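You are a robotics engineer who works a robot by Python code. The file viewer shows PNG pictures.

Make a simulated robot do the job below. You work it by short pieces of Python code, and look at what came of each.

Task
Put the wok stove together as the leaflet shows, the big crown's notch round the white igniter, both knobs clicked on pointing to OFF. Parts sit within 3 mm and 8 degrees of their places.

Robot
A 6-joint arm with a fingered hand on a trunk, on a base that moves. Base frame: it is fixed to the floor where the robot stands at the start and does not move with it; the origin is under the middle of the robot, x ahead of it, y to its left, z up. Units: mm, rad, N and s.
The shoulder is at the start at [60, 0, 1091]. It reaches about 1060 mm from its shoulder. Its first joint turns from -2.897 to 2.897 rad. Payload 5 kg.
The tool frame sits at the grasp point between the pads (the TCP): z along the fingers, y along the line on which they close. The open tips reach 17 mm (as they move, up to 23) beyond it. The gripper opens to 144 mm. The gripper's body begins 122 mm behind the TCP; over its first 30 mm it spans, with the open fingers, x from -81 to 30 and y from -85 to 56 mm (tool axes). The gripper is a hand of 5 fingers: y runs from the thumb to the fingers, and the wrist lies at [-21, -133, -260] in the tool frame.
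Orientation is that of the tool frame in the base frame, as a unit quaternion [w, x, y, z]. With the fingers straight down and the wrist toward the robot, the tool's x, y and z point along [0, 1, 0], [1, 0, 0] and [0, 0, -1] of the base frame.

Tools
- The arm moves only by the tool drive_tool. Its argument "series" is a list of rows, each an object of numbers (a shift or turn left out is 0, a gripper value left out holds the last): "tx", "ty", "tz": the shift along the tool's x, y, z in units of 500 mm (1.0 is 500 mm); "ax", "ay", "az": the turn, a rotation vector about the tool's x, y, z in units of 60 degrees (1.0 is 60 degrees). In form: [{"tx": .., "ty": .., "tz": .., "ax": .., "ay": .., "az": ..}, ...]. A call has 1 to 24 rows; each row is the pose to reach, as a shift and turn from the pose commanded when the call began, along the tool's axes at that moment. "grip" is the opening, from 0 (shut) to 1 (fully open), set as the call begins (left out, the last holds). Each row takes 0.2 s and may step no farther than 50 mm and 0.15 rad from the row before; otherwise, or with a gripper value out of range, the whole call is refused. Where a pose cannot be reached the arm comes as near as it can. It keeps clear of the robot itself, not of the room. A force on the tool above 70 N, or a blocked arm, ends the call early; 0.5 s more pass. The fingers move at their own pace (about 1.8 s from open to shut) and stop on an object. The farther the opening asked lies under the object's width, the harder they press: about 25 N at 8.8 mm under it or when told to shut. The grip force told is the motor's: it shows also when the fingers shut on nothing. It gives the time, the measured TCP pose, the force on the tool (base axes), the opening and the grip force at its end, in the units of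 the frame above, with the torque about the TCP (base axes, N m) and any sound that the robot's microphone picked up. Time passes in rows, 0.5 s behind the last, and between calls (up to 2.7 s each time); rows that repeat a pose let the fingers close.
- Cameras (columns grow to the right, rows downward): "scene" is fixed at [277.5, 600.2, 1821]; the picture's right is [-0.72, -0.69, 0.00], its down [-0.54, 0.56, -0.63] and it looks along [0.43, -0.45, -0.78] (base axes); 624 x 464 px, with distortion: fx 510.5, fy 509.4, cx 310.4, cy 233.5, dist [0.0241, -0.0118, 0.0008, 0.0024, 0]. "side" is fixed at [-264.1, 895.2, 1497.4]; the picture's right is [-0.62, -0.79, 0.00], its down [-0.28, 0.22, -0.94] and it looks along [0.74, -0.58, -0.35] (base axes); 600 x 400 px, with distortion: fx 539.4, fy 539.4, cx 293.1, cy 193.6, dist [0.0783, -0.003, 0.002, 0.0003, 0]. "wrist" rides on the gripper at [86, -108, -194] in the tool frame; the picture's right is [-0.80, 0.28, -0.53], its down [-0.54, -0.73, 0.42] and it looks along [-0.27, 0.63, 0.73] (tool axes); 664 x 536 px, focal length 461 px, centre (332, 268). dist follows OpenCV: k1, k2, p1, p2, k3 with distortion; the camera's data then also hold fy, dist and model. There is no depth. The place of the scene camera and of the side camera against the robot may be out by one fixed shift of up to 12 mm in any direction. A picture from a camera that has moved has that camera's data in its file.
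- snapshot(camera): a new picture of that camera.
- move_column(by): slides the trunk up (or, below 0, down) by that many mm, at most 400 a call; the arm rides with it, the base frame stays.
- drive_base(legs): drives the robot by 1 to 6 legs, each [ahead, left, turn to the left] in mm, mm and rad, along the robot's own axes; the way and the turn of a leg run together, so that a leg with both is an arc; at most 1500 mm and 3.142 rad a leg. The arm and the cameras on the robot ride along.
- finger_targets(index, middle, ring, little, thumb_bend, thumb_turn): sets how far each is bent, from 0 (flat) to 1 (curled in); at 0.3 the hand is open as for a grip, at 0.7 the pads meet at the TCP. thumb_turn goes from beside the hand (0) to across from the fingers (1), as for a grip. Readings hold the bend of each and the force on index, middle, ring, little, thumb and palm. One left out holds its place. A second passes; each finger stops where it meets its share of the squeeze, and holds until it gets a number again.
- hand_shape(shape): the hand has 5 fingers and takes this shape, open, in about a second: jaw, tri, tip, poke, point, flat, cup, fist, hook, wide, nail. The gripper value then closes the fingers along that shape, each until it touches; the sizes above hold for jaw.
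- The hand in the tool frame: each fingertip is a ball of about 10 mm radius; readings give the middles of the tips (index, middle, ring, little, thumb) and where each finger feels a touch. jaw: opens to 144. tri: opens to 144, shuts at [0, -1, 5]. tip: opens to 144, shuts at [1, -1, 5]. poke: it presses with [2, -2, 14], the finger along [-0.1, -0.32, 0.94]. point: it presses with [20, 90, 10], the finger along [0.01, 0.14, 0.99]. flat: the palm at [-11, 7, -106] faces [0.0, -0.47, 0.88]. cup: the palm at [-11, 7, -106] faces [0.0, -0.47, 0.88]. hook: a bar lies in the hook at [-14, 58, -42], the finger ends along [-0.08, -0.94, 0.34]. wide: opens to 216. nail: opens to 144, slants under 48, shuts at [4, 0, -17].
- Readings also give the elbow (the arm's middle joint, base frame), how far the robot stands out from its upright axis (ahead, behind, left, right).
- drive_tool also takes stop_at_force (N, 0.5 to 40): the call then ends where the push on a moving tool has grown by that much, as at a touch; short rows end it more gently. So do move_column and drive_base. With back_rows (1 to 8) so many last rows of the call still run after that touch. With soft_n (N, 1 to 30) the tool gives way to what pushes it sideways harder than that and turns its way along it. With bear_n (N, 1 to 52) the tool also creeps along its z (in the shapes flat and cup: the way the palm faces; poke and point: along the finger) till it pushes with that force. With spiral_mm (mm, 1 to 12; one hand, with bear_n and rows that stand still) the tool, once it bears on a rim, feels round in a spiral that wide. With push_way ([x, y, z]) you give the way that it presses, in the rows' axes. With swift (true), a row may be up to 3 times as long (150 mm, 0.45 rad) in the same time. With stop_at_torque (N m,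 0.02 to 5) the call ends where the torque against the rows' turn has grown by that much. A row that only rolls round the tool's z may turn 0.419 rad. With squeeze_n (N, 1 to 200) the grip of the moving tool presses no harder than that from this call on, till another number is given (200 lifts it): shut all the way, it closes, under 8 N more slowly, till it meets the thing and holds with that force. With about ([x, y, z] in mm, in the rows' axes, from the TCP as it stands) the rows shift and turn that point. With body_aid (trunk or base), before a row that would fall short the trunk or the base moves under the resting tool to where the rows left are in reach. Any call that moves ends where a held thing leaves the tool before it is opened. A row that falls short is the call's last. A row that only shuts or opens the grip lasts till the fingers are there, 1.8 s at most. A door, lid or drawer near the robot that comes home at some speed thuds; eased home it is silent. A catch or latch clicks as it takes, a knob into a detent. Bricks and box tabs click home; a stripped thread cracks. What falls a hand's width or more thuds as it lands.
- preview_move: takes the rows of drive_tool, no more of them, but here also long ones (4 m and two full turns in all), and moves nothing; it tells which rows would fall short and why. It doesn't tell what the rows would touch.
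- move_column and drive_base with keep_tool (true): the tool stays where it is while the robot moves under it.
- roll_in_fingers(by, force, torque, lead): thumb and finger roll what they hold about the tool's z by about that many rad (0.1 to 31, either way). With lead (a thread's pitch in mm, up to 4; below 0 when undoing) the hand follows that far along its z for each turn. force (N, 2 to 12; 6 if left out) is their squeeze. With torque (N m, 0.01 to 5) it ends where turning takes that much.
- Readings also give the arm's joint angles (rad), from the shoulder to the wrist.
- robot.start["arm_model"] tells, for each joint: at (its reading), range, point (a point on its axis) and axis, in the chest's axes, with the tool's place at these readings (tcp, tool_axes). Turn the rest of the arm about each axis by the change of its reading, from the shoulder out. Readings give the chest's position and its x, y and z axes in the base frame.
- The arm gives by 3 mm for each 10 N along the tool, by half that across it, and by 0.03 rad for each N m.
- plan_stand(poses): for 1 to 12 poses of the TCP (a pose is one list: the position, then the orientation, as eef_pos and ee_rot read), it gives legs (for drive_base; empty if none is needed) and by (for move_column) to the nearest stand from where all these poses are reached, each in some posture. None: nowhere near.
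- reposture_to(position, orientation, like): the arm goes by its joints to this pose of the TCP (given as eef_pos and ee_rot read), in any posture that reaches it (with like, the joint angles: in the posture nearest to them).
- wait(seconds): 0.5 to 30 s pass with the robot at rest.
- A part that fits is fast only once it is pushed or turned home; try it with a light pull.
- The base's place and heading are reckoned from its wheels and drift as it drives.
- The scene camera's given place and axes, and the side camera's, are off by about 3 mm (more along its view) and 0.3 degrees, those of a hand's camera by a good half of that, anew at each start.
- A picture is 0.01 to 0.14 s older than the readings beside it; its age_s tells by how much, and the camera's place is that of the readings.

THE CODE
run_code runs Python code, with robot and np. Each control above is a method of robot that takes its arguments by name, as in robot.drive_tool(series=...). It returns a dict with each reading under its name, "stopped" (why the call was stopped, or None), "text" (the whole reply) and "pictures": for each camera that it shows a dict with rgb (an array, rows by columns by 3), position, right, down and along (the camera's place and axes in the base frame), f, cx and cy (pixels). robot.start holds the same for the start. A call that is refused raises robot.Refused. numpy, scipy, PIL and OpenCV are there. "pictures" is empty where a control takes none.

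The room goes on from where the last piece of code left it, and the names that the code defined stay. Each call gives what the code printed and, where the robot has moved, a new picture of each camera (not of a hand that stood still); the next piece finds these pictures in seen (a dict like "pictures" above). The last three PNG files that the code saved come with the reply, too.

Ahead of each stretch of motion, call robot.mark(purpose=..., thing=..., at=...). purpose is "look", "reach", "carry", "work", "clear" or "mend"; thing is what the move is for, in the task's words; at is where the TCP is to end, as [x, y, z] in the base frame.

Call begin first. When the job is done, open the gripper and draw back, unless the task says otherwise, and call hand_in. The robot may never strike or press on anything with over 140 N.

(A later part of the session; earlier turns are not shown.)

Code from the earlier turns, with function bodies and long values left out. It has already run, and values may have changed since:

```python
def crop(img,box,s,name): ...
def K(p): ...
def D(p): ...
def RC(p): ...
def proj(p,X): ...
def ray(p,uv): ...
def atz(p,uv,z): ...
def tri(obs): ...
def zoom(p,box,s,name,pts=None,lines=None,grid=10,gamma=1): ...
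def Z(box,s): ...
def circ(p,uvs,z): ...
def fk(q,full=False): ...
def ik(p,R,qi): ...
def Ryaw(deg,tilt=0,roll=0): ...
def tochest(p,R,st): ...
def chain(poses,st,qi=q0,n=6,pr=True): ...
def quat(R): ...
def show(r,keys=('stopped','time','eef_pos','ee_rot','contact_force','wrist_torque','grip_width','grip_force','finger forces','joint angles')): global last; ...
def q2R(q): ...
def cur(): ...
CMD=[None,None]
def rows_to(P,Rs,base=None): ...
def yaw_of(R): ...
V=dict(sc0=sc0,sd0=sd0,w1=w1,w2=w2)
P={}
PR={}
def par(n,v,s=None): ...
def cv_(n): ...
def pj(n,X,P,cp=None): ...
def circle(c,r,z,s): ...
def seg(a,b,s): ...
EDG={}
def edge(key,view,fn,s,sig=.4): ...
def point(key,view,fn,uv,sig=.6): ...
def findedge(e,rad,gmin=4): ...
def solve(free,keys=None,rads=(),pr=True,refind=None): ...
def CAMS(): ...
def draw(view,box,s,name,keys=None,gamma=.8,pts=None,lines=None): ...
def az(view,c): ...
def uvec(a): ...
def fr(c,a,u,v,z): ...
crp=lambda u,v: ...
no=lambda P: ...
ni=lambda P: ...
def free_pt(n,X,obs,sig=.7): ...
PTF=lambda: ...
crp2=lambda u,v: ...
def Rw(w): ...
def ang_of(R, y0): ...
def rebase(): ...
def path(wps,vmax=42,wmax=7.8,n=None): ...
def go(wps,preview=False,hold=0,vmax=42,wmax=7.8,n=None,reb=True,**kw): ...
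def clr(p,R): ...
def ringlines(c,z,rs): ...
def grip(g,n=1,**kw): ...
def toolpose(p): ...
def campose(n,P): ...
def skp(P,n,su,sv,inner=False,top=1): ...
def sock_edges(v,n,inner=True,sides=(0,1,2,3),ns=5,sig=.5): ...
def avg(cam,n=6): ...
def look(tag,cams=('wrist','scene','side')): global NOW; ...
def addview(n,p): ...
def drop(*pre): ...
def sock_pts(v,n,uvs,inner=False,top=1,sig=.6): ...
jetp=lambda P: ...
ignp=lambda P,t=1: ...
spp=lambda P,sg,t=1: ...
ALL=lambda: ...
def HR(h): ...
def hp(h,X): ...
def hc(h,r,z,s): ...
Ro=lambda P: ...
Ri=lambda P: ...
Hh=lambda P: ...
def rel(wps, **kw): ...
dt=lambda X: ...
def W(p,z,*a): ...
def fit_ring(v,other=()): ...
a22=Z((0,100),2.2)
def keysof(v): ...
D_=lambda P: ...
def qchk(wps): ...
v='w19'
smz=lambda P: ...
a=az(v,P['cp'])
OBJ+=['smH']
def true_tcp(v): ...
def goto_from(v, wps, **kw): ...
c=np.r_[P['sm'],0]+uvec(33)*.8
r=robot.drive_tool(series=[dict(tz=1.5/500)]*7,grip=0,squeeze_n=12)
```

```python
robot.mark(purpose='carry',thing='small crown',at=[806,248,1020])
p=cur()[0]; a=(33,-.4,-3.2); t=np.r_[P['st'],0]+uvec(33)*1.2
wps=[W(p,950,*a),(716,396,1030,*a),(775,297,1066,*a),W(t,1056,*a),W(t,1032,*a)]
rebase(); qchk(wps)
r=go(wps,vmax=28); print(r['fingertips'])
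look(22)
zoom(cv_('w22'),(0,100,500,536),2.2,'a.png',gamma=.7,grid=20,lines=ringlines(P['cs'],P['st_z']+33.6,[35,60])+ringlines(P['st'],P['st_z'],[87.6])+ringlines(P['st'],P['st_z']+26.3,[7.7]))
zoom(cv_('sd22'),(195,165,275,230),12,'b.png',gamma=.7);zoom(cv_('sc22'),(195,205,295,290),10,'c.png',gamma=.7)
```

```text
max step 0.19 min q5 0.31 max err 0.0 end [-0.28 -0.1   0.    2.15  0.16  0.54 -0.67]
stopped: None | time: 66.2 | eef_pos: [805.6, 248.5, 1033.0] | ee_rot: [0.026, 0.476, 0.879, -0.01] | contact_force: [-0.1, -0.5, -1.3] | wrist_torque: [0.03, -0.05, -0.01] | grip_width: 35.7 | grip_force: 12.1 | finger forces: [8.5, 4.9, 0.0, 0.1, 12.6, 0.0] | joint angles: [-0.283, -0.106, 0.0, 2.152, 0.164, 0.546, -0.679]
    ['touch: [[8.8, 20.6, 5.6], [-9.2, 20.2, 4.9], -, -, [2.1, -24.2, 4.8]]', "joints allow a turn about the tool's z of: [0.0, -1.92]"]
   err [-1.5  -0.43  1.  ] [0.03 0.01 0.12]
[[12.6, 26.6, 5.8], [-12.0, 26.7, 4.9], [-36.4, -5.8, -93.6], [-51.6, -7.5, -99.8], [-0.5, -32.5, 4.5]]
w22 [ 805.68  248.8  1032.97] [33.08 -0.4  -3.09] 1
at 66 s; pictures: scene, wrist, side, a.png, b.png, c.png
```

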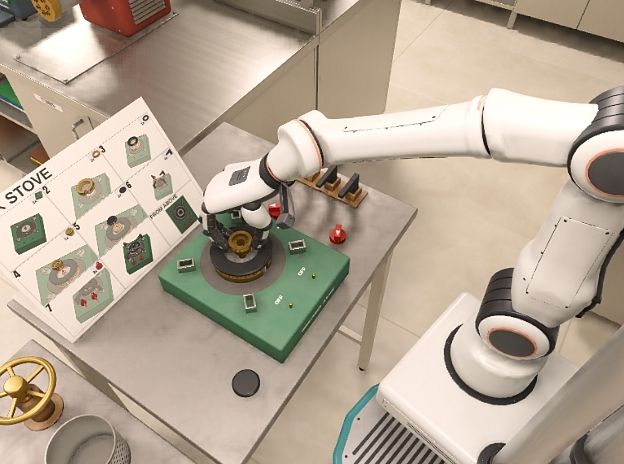

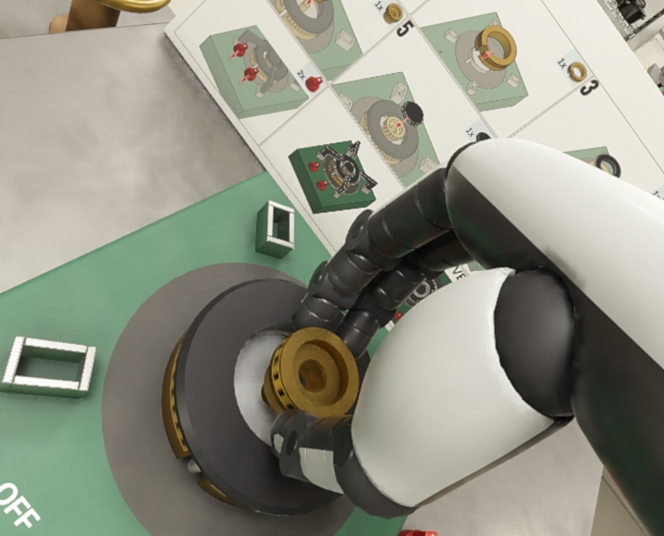

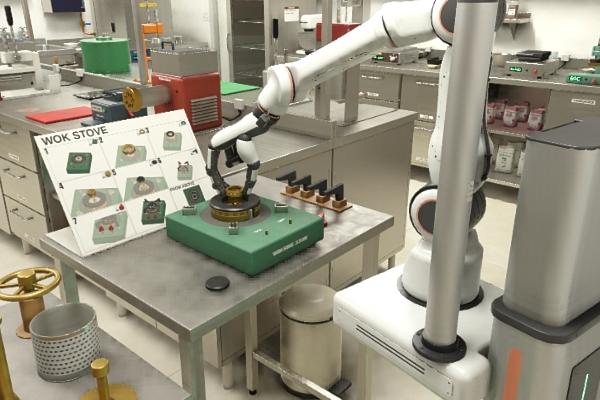

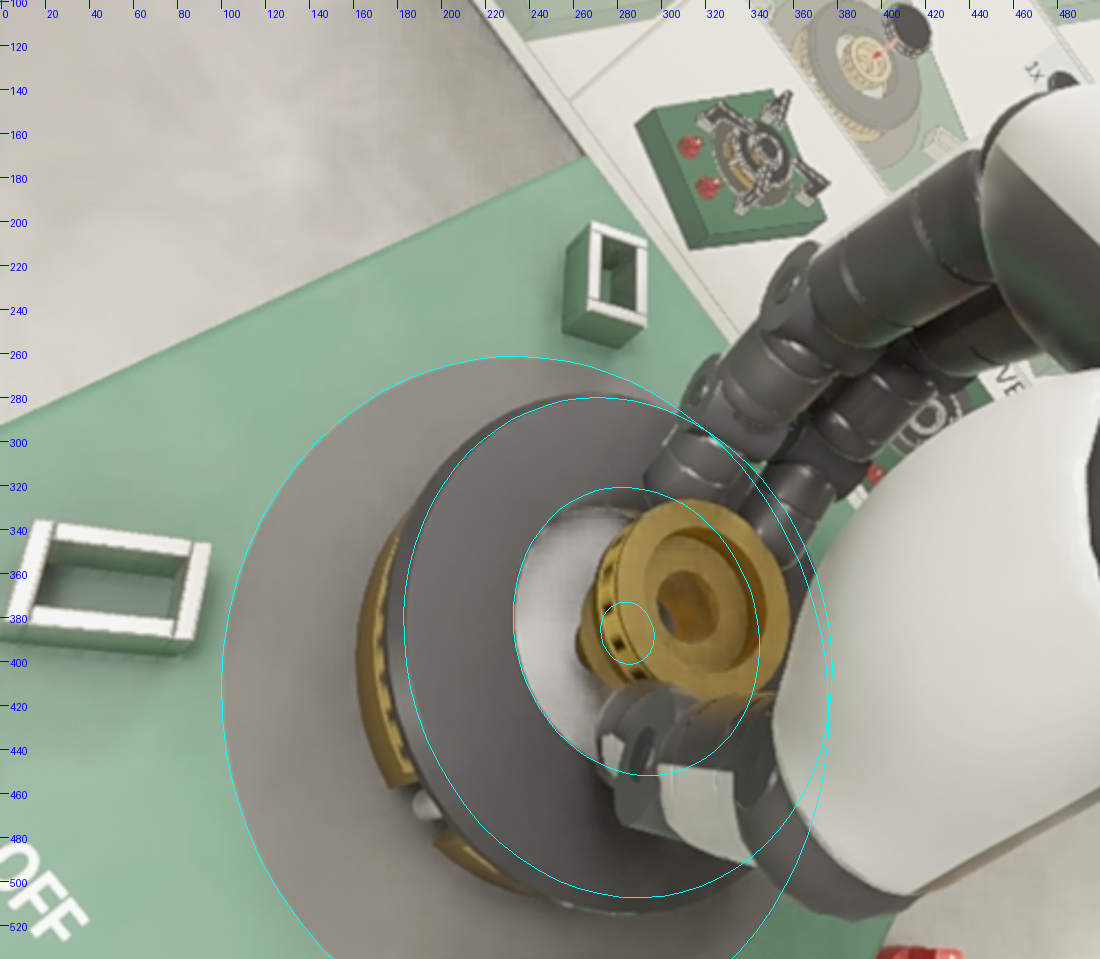

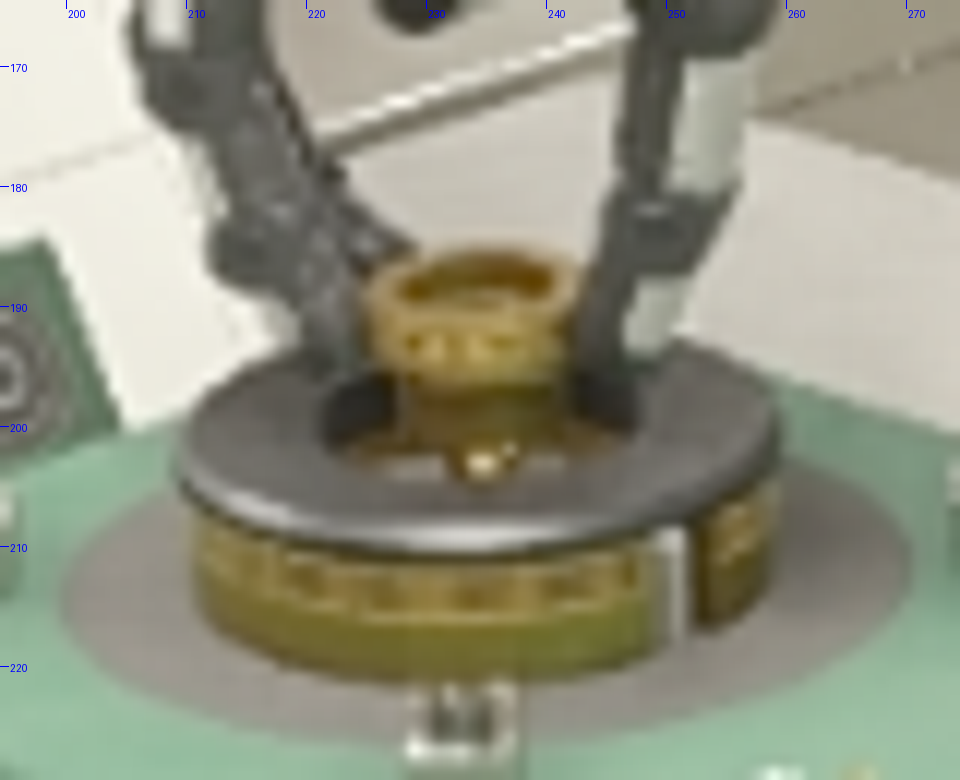

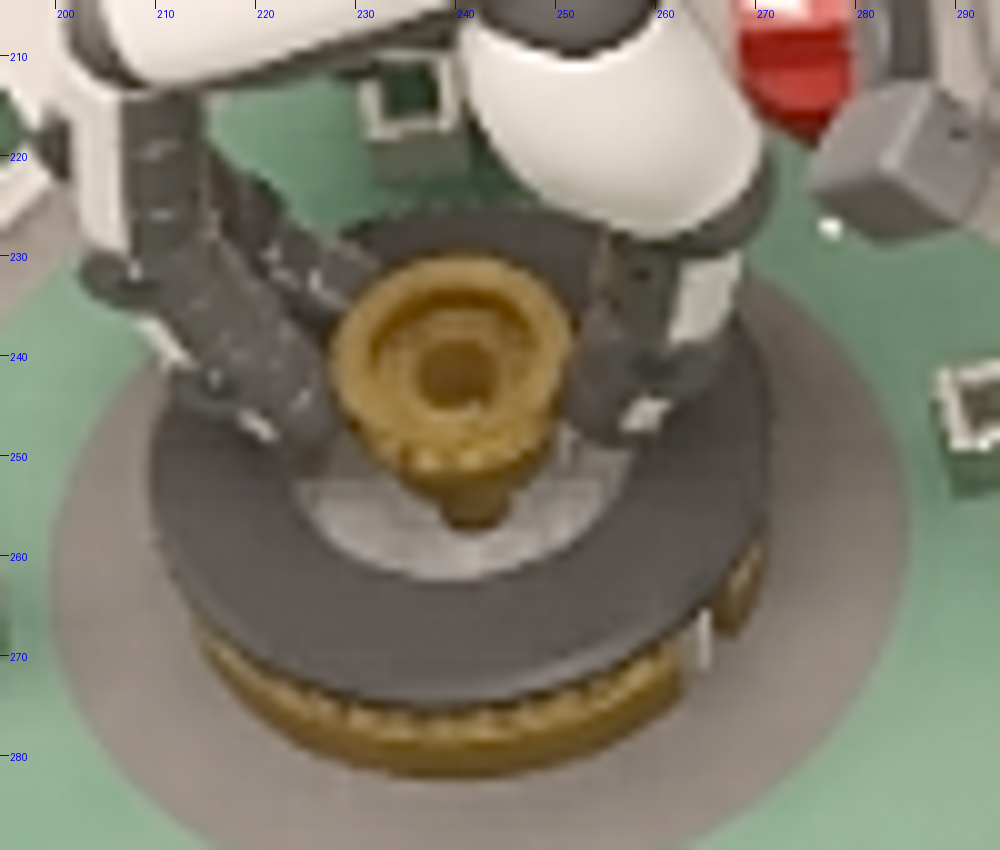

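```python
v='w20'; a=az(v,P['sm'])
edge('sm_out'+v,v,lambda P,s:circle(P['sm'],P['smD'][0],smz(P),s),np.arange(-120,90,10))
edge('sm_in'+v,v,lambda P,s:circle(P['sm'],P['smD'][1],smz(P),s),a+180+np.arange(-70,71,12))
edge('sm_hole'+v,v,lambda P,s:circle(P['sm'],P['smH'][0],smz(P)-P['smH'][1],s),a+180+np.arange(-120,121,20))
edge('sm_holeb'+v,v,lambda P,s:circle(P['sm'],P['smH'][0],P['tz'],s),a+180+np.arange(-30,31,15))
edge('sm_foot'+v,v,lambda P,s:circle(P['sm'],P['smD'][3],P['tz'],s),a+np.arange(-35,36,10))
edge('cp_out'+v,v,lambda P,s:circle(P['cp'],P['cpD'][0],P['tz']+P['cpD'][2]+1.5,s),np.arange(0,360,12))
solve([v+'_t',v+'_r','smH'],keys=keysof(v),rads=(2.5,1.5),pr=False)
v='w22'
sock_pts(v,'BL',[a22(591,221),a22(647,240),a22(647,329),a22(586,310)])
sock_pts(v,'FL',[a22(33,519),a22(211,544),a22(194,639),a22(5,621)])
edge('st_dish'+v,v,lambda P,s:circle(P['st'],P['dish'][0],P['st_z'],s),np.arange(45,205,5))
solve([v+'_t',v+'_r'],keys=keysof(v),rads=(2.5,1.5))
solve(ALL()+OBJ,pr=False); print({k:P[k] for k in['st','st_z','st_a','sm','smD','smH','cp','cpD',v+'_t','wrist_t','sk','ski']})
par('h',[*(true_tcp(v)+V[v]['tR']@[0,-1.3,0]),0,0,0],[20,20,20,3,3,.01]); S_=lambda P:P['smD']
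a=az(v,P['h'])
edge('h_out',v,lambda P,s:hc(P['h'],S_(P)[0],0,s),np.arange(-85,90,8))
edge('h_in',v,lambda P,s:hc(P['h'],S_(P)[1],0,s),a+180+np.arange(-70,71,10))
edge('h_hole',v,lambda P,s:hc(P['h'],P['smH'][0],-P['smH'][1],s),a+180+np.arange(-120,121,20))
edge('h_foot',v,lambda P,s:hc(P['h'],S_(P)[3],-S_(P)[2],s),a+np.arange(-45,-4,8))
b=az('sc22',P['h'])
edge('h_outsc','sc22',lambda P,s:hc(P['h'],S_(P)[0],0,s),b+180+np.arange(-110,111,12))
edge('h_insc','sc22',lambda P,s:hc(P['h'],S_(P)[1],0,s),b+180+np.arange(-70,71,20))
b=az('sd22',P['h'])
edge('h_insd','sd22',lambda P,s:hc(P['h'],S_(P)[1],0,s),b+np.arange(0,360,30),.5)
solve(['h'],keys=['h_'],rads=(2.5,1.5,1))
ft=hp(P['h'],[0,0,-S_(P)[2]])[0]; print('foot',ft,'shift',P['st']-ft[:2],'over jet',ft[2]-P['st_z']-26.3,'in tool',V[v]['tR'].T@(P['h'][:3]-true_tcp(v)))
draw('w22',(220,290,400,460),5,'a.png',gamma=.7);draw('sc22',(215,220,265,270),16,'b.png',gamma=.7)
```

```text
{'sk_FL(-1, 1)01w22': 1.02, 'sk_FL(1, 1)01w22': 1.19}
{'st': array([806.25, 248.36]), 'st_z': array([970.7]), 'st_a': array([10.44]), 'sm': array([711.04, 399.88]), 'smD': array([23.19, 16.72, 27.47, 17.57, 16.13]), 'smH': array([8.51, 7.7 ]), 'cp': array([628.7 , 408.03]), 'cpD': array([26.4 , 13.01,  6.49]), 'w22_t': array([-0.41,  0.27,  0.87]), 'wrist_t': array([ 1.13, -1.13,  4.27]), 'sk': array([113.  ,  16.19,  10.13,  17.13]), 'ski': array([12.29,  6.72])}
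h [ 804.43  249.22 1034.8    -2.28   -0.39    0.  ] +- [0.31 0.13 0.29 0.61 0.64 0.01]
{}
foot [ 804.61  248.13 1007.36] shift [1.64 0.23] over jet [10.36] in tool [ 0.54 -0.61 -1.  ]
at 66 s; pictures: a.png, b.png
```

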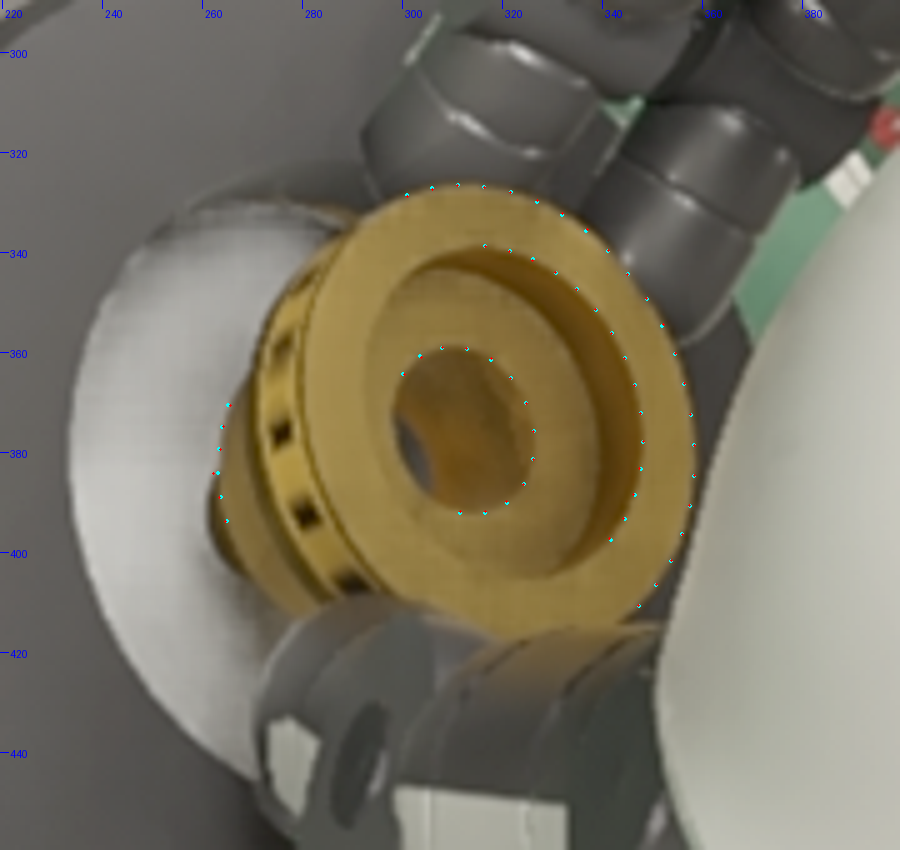

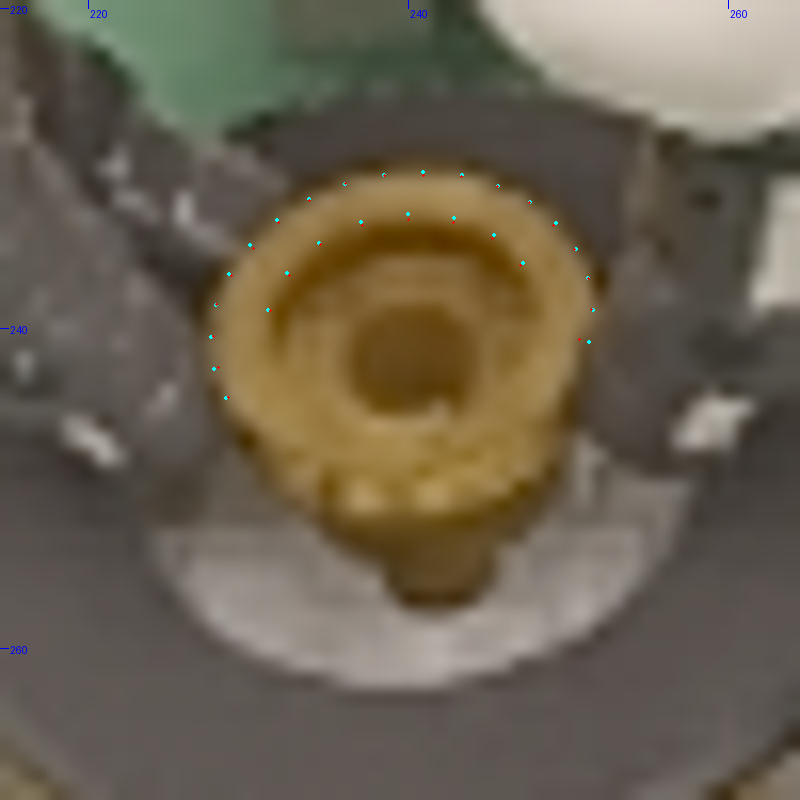

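```python
r=rel([(1.5,0,-5),(1.5,0,-24)],vmax=2.5,stop_at_force=4); print(r['fingertips'])
look(23)
zoom(cv_('w23'),(200,270,420,480),4.5,'a.png',gamma=.7)
zoom(cv_('sd23'),(195,165,275,230),12,'b.png',gamma=.7)
```

```text
stopped: stopped in row 7: the force on the tool changed by as much as was asked; the commanded pose now lies on the row's line, as far along as the tool got | time: 68.2 | eef_pos: [807.4, 249.6, 1023.3] | ee_rot: [0.025, 0.477, 0.879, -0.01] | contact_force: [-0.1, 0.6, -0.8] | wrist_torque: [-0.01, 0.02, -0.03] | grip_width: 35.6 | grip_force: 12.2 | finger forces: [8.5, 5.0, 0.0, 0.1, 13.9, 0.1] | joint angles: [-0.283, -0.087, 0.0, 2.161, 0.185, 0.517, -0.688]
    ['touch: [[8.8, 19.9, 5.9], [-8.8, 19.9, 4.2], -, -, [2.2, -23.5, 4.8]]', "joints allow a turn about the tool's z of: [0.0, -1.92]", "stopped in row 7: the force on the tool changed by as much as was asked; the commanded pose now lies on the row's line, as far along as the tool got"]
[[12.6, 26.6, 5.8], [-12.0, 26.7, 4.9], [-36.4, -5.8, -93.6], [-51.6, -7.5, -99.8], [-0.5, -32.5, 4.5]]
w23 [ 808.64  249.31 1023.  ] [33.03 -0.35 -3.04] 1
at 68 s; pictures: scene, wrist, side, a.png, b.png
```

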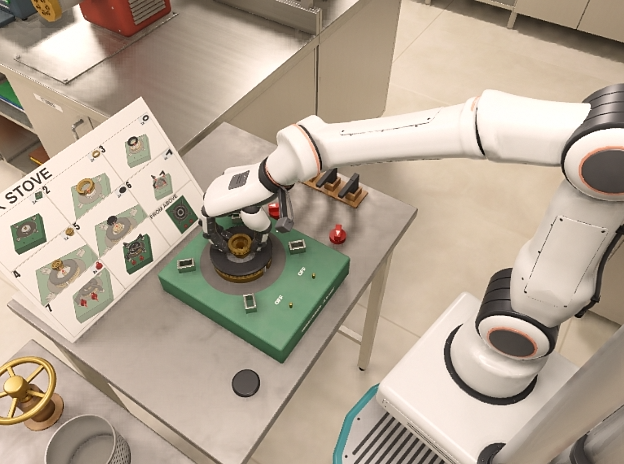

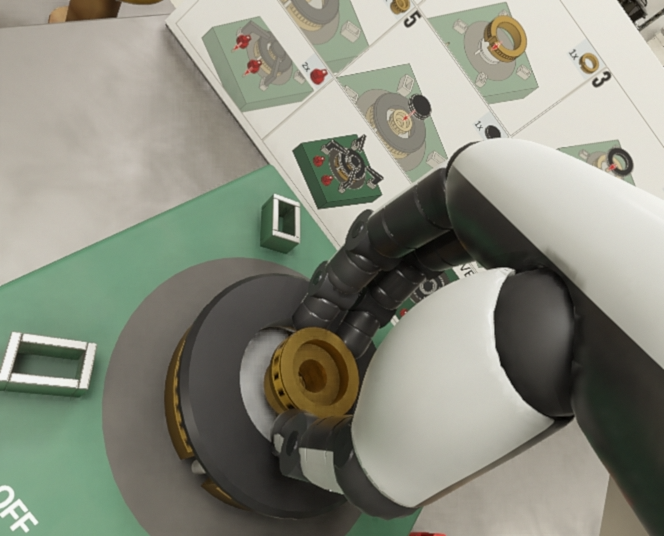

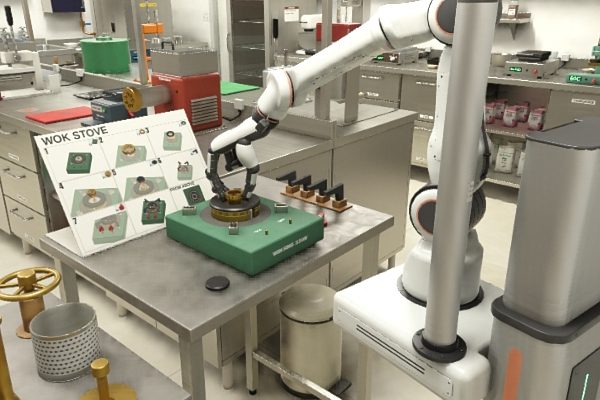

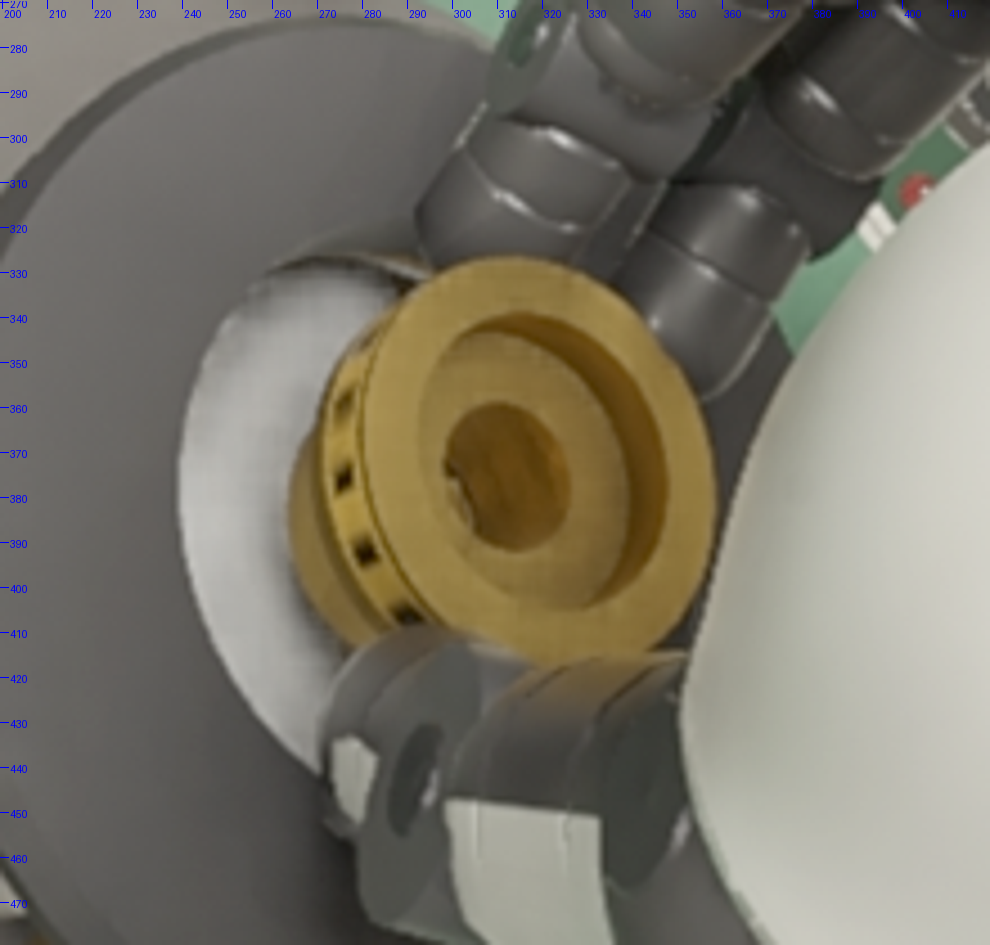

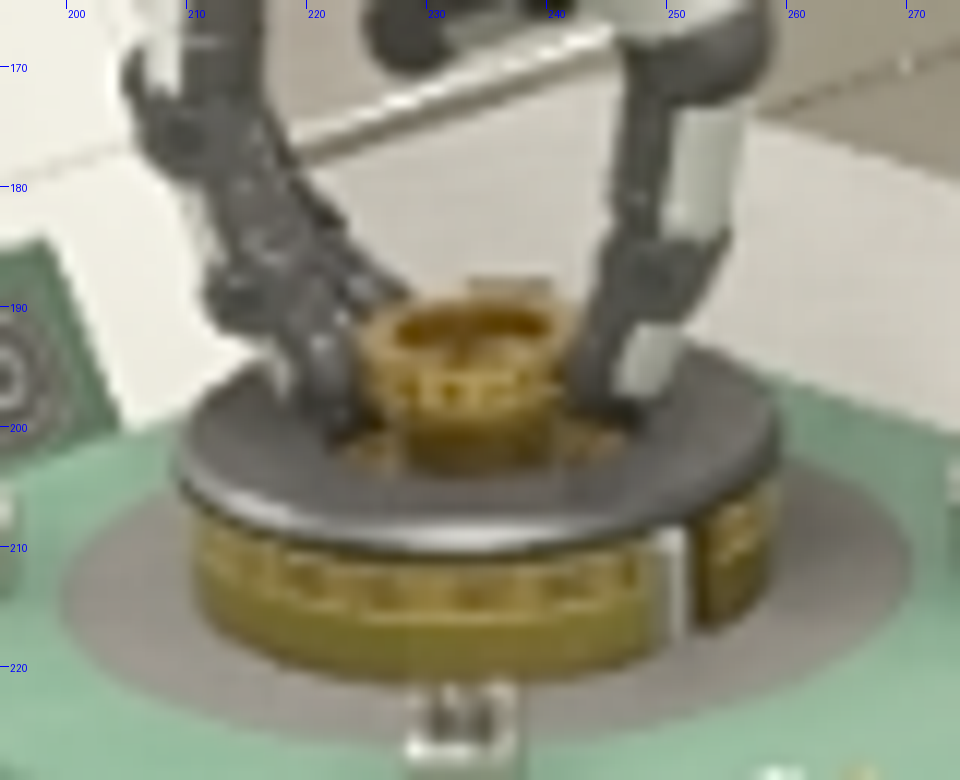

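```python
def track(v,vprev,keys=None):
    # carry the stove's edge features of an earlier wrist view over to a new one and fit its pose
    for k in [k for k in EDG if k.endswith(vprev) and not k.startswith('h_')]:
        e=EDG[k]; edge(k[:-len(vprev)]+v,v,e['fn'],e['s'],e['sig'])
    solve([v+'_t',v+'_r'],keys=keysof(v),rads=(4,2,1.5),pr=False)
# socket edges in w22, seeded by the corner fit
for n in('BL','FL'): sock_edges('w22',n,inner=False,ns=4,sig=.6)
solve(['w22_t','w22_r'],keys=keysof('w22'),rads=(1.2,),pr=False); print(true_tcp('w22'))
o22=V['w22']['tR'].T@(P['h'][:3]-true_tcp('w22'))
v='w23'; track(v,'w22'); print(true_tcp(v),P[v+'_t'],true_tcp(v)-true_tcp('w22'))
for k in [k for k in EDG if k.startswith('h_')]:
    e=EDG[k]; e['v']=e['v'].replace('22','23'); e.pop('ok')
P['h'][:3]+=true_tcp(v)-true_tcp('w22'); PR['h']=(P['h']*[1,1,1,0,0,0],np.array([20,20,20,1,1,.01]))
solve(['h'],keys=['h_'],rads=(1.5,1))
ft=hp(P['h'],[0,0,-S_(P)[2]])[0]; print('foot',ft,'shift',P['st']-ft[:2],'over jet',ft[2]-P['st_z']-26.3)
draw('w23',(0,170,400,536),2.6,'a.png',gamma=.7)
draw('w23',(280,340,340,400),16,'b.png',gamma=.6,keys=[],lines=ringlines(P['st'],P['st_z']+26.3,[7.5])+[hc(P['h'],8.5,-27.5,np.arange(0,361,10))])
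```

```text
[ 805.2   249.09 1033.99]
[ 807.47  249.42 1023.53] [-1.17  0.1   0.53] [  2.27   0.33 -10.46]
h [ 807.18  249.35 1023.9    -1.51   -0.16    0.  ] +- [0.28 0.11 0.28 0.52 0.55 0.01]
{}
foot [807.26 248.62 996.44] shift [-1.01 -0.26] over jet [-0.55]
at 68 s; pictures: a.png, b.png
```

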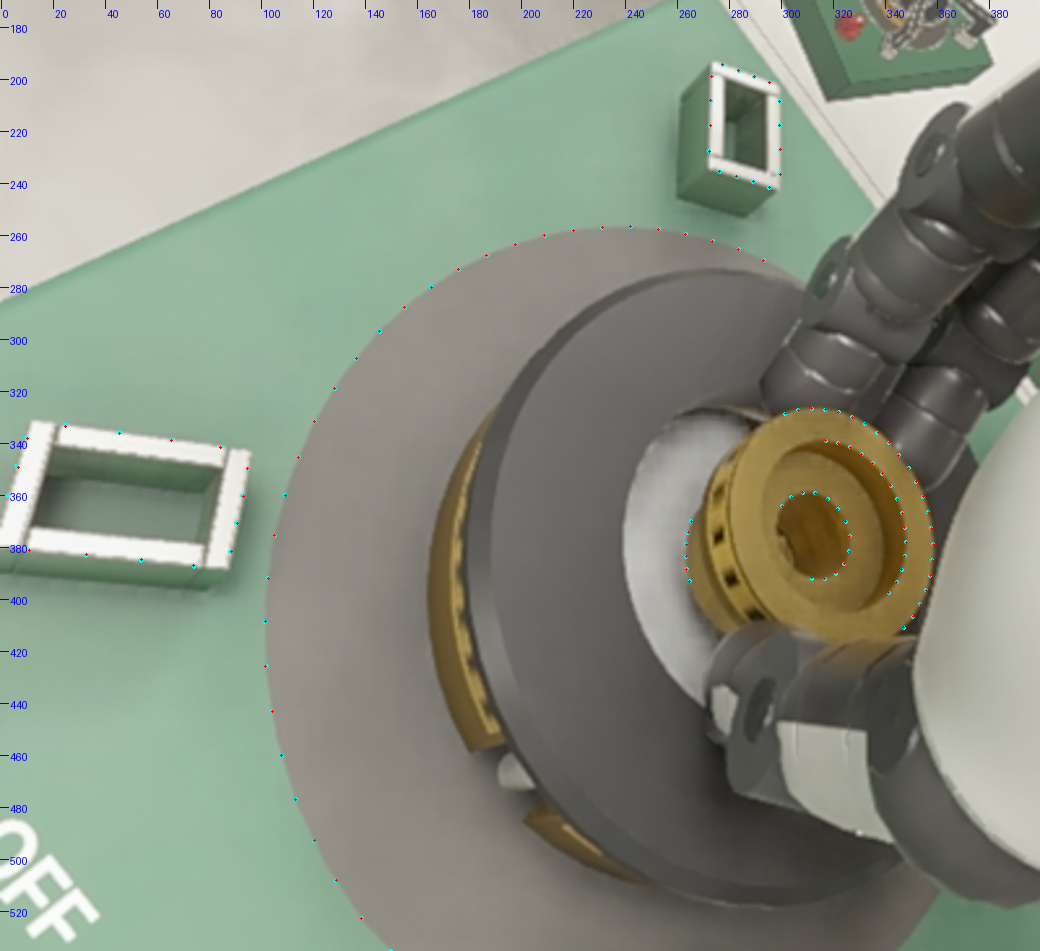

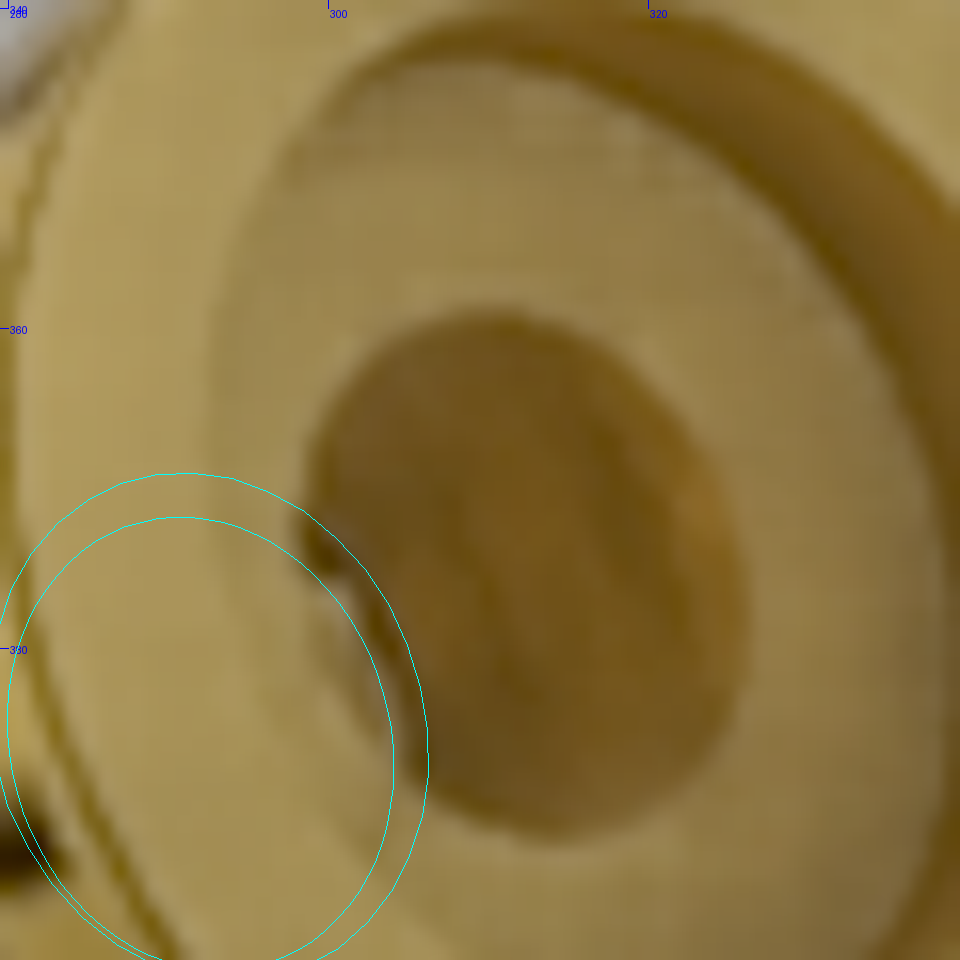

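```python
r=rel([(-1.2,-.3,0),(-1.2,-.3,-8)],vmax=1.5,stop_at_force=5); print(r['fingertips'])
look(24)
v='w24'; track(v,'w23'); print(true_tcp(v),true_tcp(v)-true_tcp('w23'))
for k in [k for k in EDG if k.startswith('h_')]:
    e=EDG[k]; e['v']=e['v'].replace('23','24'); e.pop('ok')
P['h'][:3]+=true_tcp(v)-true_tcp('w23'); PR['h']=(P['h']*[1,1,1,0,0,0],np.array([20,20,20,2,2,.01]))
solve(['h'],keys=['h_'],rads=(2.5,1.5,1))
ft=hp(P['h'],[0,0,-S_(P)[2]])[0]; print('foot',ft,'shift',P['st']-ft[:2],'over jet',ft[2]-P['st_z']-26.3)
draw('w24',(240,300,380,440),7,'a.png',gamma=.6,keys=[],lines=ringlines(P['st'],P['st_z']+26.3,[7.5]))
zoom(cv_('sd24'),(195,165,275,230),12,'b.png',gamma=.7)
```

```text
stopped: stopped in row 5: the force on the tool changed by as much as was asked; the commanded pose now lies on the row's line, as far along as the tool got | time: 69.7 | eef_pos: [806.5, 248.2, 1023.0] | ee_rot: [0.025, 0.477, 0.879, -0.01] | contact_force: [0.1, 0.6, 0.8] | wrist_torque: [-0.01, 0.03, 0.0] | grip_width: 35.6 | grip_force: 12.1 | finger forces: [7.5, 6.0, 0.0, 0.1, 14.4, 0.0] | joint angles: [-0.281, -0.091, 0.0, 2.162, 0.185, 0.518, -0.688]
    ['touch: [[9.2, 20.7, 5.4], [-8.9, 20.7, 4.8], -, -, [1.4, -26.0, 5.3]]', "joints allow a turn about the tool's z of: [0.0, -1.92]", "stopped in row 5: the force on the tool changed by as much as was asked; the commanded pose now lies on the row's line, as far along as the tool got"]
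[[12.6, 26.6, 5.8], [-12.0, 26.7, 4.9], [-36.4, -5.8, -93.6], [-51.6, -7.5, -99.8], [-0.5, -32.5, 4.5]]
w24 [ 808.16  248.11 1022.82] [33.01 -0.23 -3.13] 1
[ 806.5   248.86 1023.95] [-0.97 -0.56  0.41]
h [ 805.71  248.78 1024.44   -2.53   -1.52    0.  ] +- [0.31 0.12 0.29 0.6  0.63 0.01]
{'h_foot': 0.6}
foot [806.44 247.57 997.01] shift [-0.19  0.79] over jet [0.01]
at 70 s; pictures: scene, wrist, side, a.png, b.png
```

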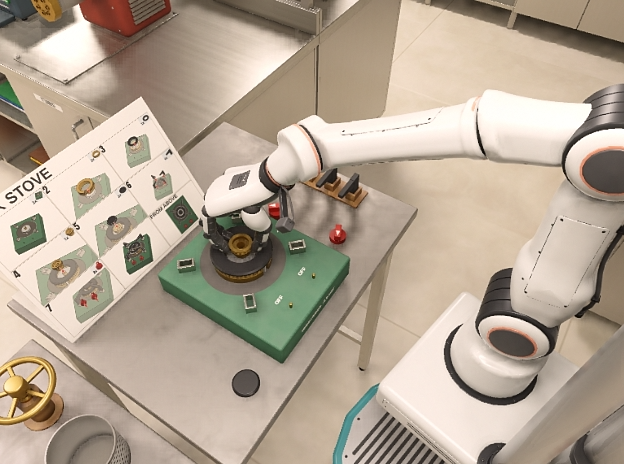

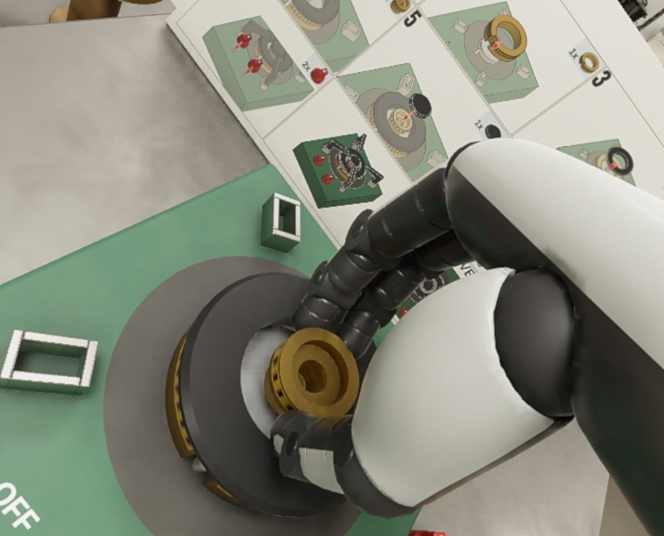

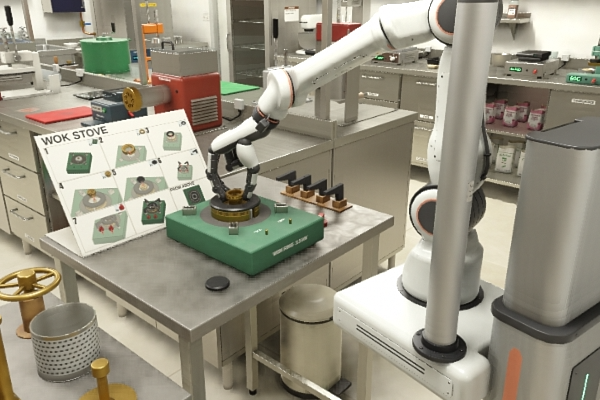

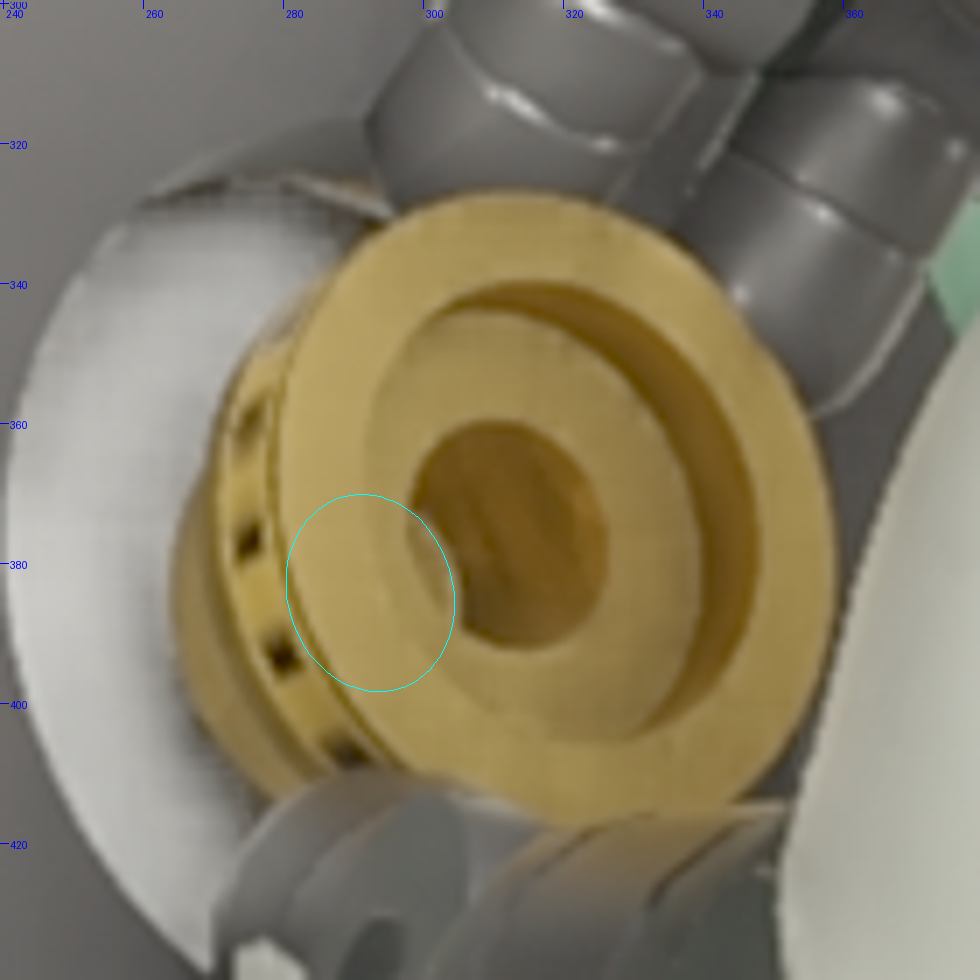

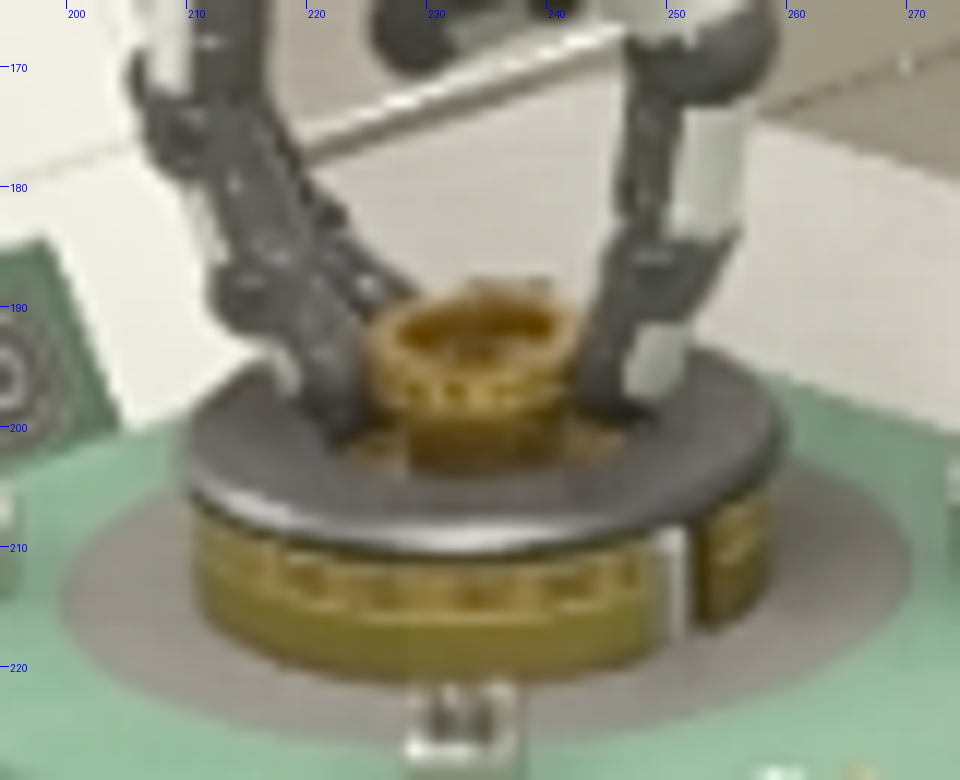

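```python
r=robot.drive_tool(series=[dict(tz=0)]*5,squeeze_n=1); show(r); print(r['fingertips'])
look(25)
draw('w25',(240,300,380,440),7,'a.png',gamma=.6,keys=[],lines=ringlines(P['st'],P['st_z']+26.3,[7.5]))
zoom(cv_('sd25'),(195,165,275,230),12,'b.png',gamma=.7)
```

```text
stopped: None | time: 71.1 | eef_pos: [806.2, 248.0, 1023.1] | ee_rot: [0.025, 0.476, 0.879, -0.009] | contact_force: [1.7, 0.8, -1.2] | wrist_torque: [0.02, -0.01, 0.01] | grip_width: 37.6 | grip_force: 1.4 | finger forces: [3.5, 1.2, 0.0, 0.0, 3.4, 0.0] | joint angles: [-0.281, -0.093, 0.0, 2.164, 0.188, 0.517, -0.691]
    ['mean force: [0.55, 0.67, 0.25]', 'touch: [[9.1, 20.0, 6.6], [-10.2, 20.7, 5.6], -, -, [2.6, -26.5, 5.6]]', "joints allow a turn about the tool's z of: [0.0, -1.92]"]
[[12.6, 26.6, 5.8], [-11.4, 27.4, 4.6], [-35.4, -10.3, -83.9], [-51.3, -11.2, -91.9], [0.1, -33.2, 3.8]]
w25 [ 807.52  247.51 1023.01] [33.07 -0.4  -3.11] 1
at 71 s; pictures: scene, wrist, side, a.png, b.png
```

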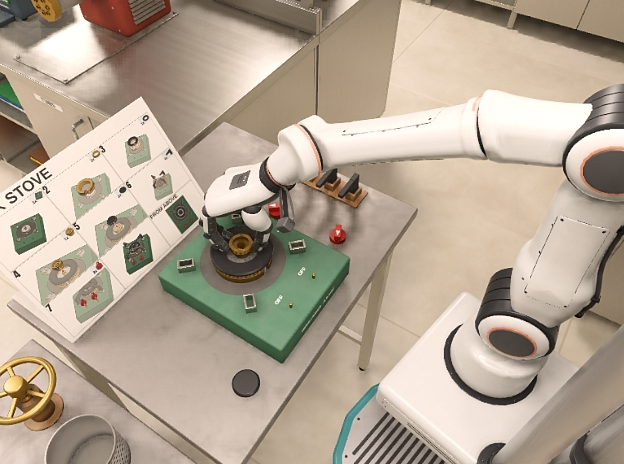

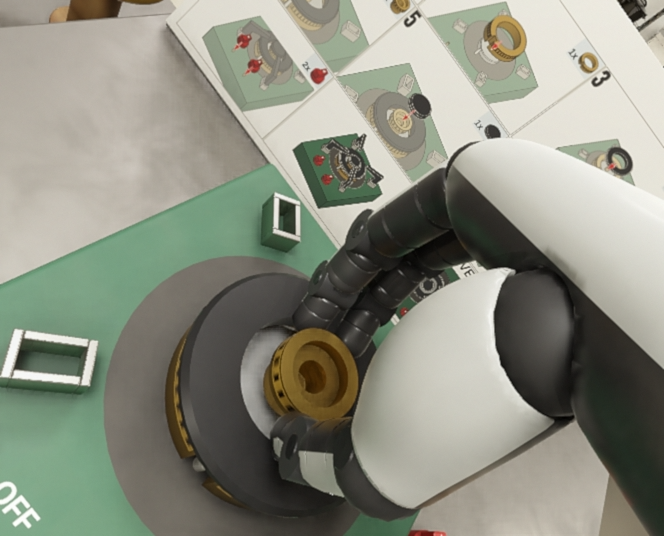

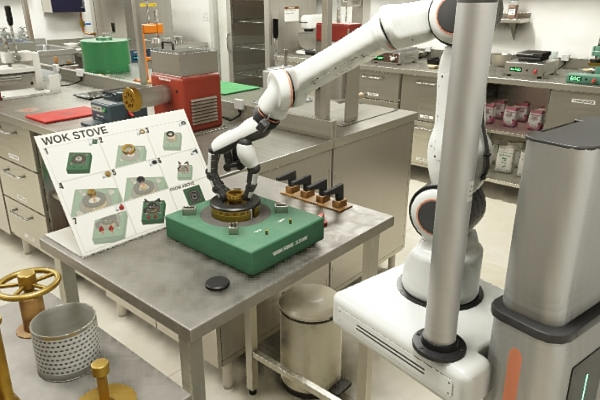

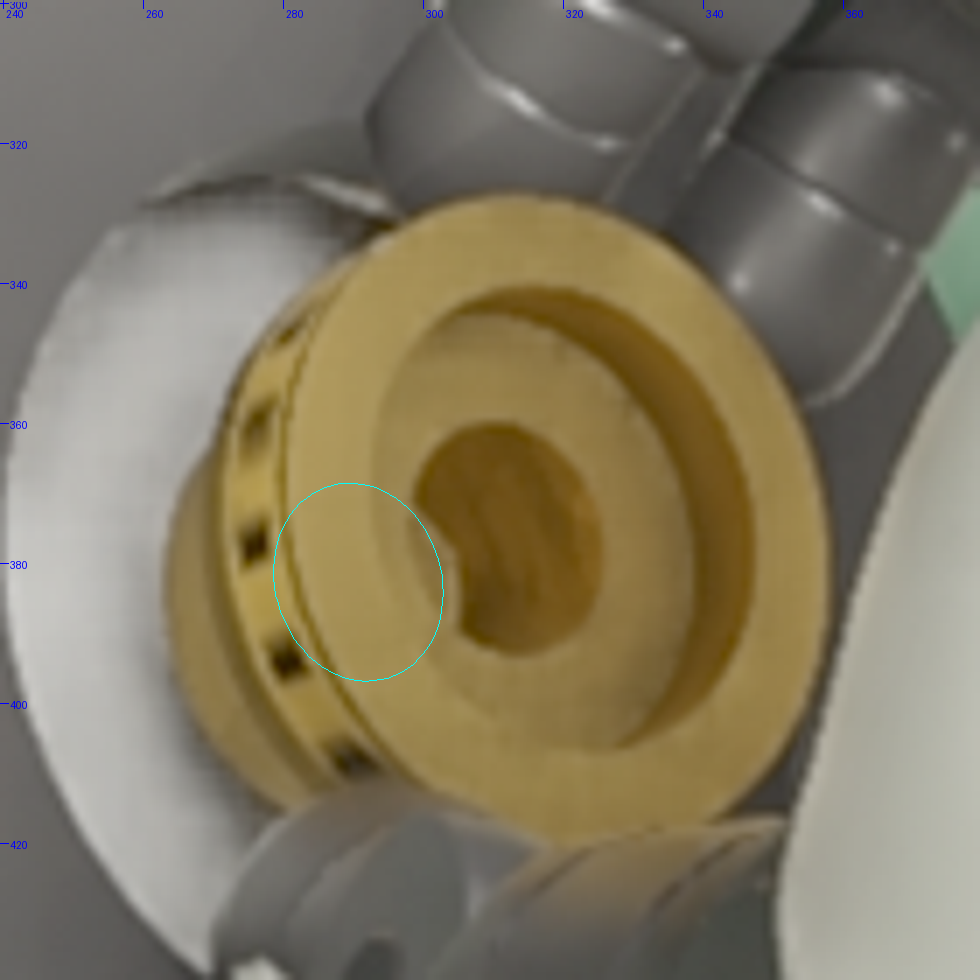

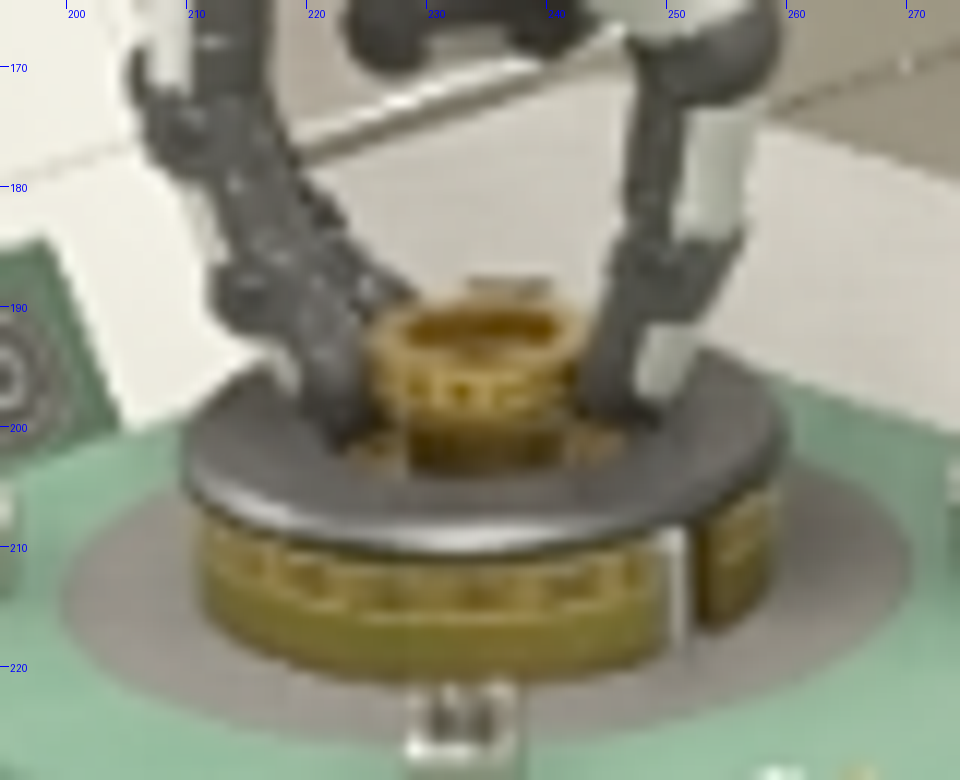

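```python
robot.mark(purpose='clear',thing='small crown',at=[806,248,1050])
r=robot.drive_tool(series=[dict(tz=0),dict(tz=-1/500),dict(tz=-3/500),dict(tz=-12/500),dict(tz=-22/500),dict(tz=-26/500)],grip=0.36,squeeze_n=12); show(r); print(r['fingertips'])
look(26)
draw('w26',(100,240,420,536),3.4,'a.png',gamma=.6,keys=[],lines=ringlines(P['st'],P['st_z']+12.6+27.5,[23.2,16.7])+ringlines(P['st'],P['st_z']+33.6,[35]))
zoom(cv_('sd26'),(195,165,275,230),12,'b.png',gamma=.7);zoom(cv_('sc26'),(195,205,295,290),10,'c.png',gamma=.7)
```

```text
stopped: None | time: 73.6 | eef_pos: [804.6, 249.0, 1049.3] | ee_rot: [0.026, 0.477, 0.879, -0.01] | contact_force: [-0.2, -0.8, -0.4] | wrist_torque: [-0.02, 0.01, -0.01] | grip_width: 50.6 | grip_force: 0.0 | finger forces: [0.0, 0.0, 0.0, 0.0, 0.0, 0.1] | joint angles: [-0.286, -0.124, 0.0, 2.128, 0.124, 0.59, -0.656]
    ["joints allow a turn about the tool's z of: [0.0, -1.92]"]
[[13.1, 35.5, 6.5], [-12.5, 35.4, 5.0], [-35.3, -9.7, -79.7], [-51.0, -12.1, -88.4], [0.1, -37.1, 4.1]]
w26 [ 804.15  249.97 1049.53] [33.12 -0.39 -3.13] 1
at 74 s; pictures: scene, wrist, side, a.png, b.png, c.png
```

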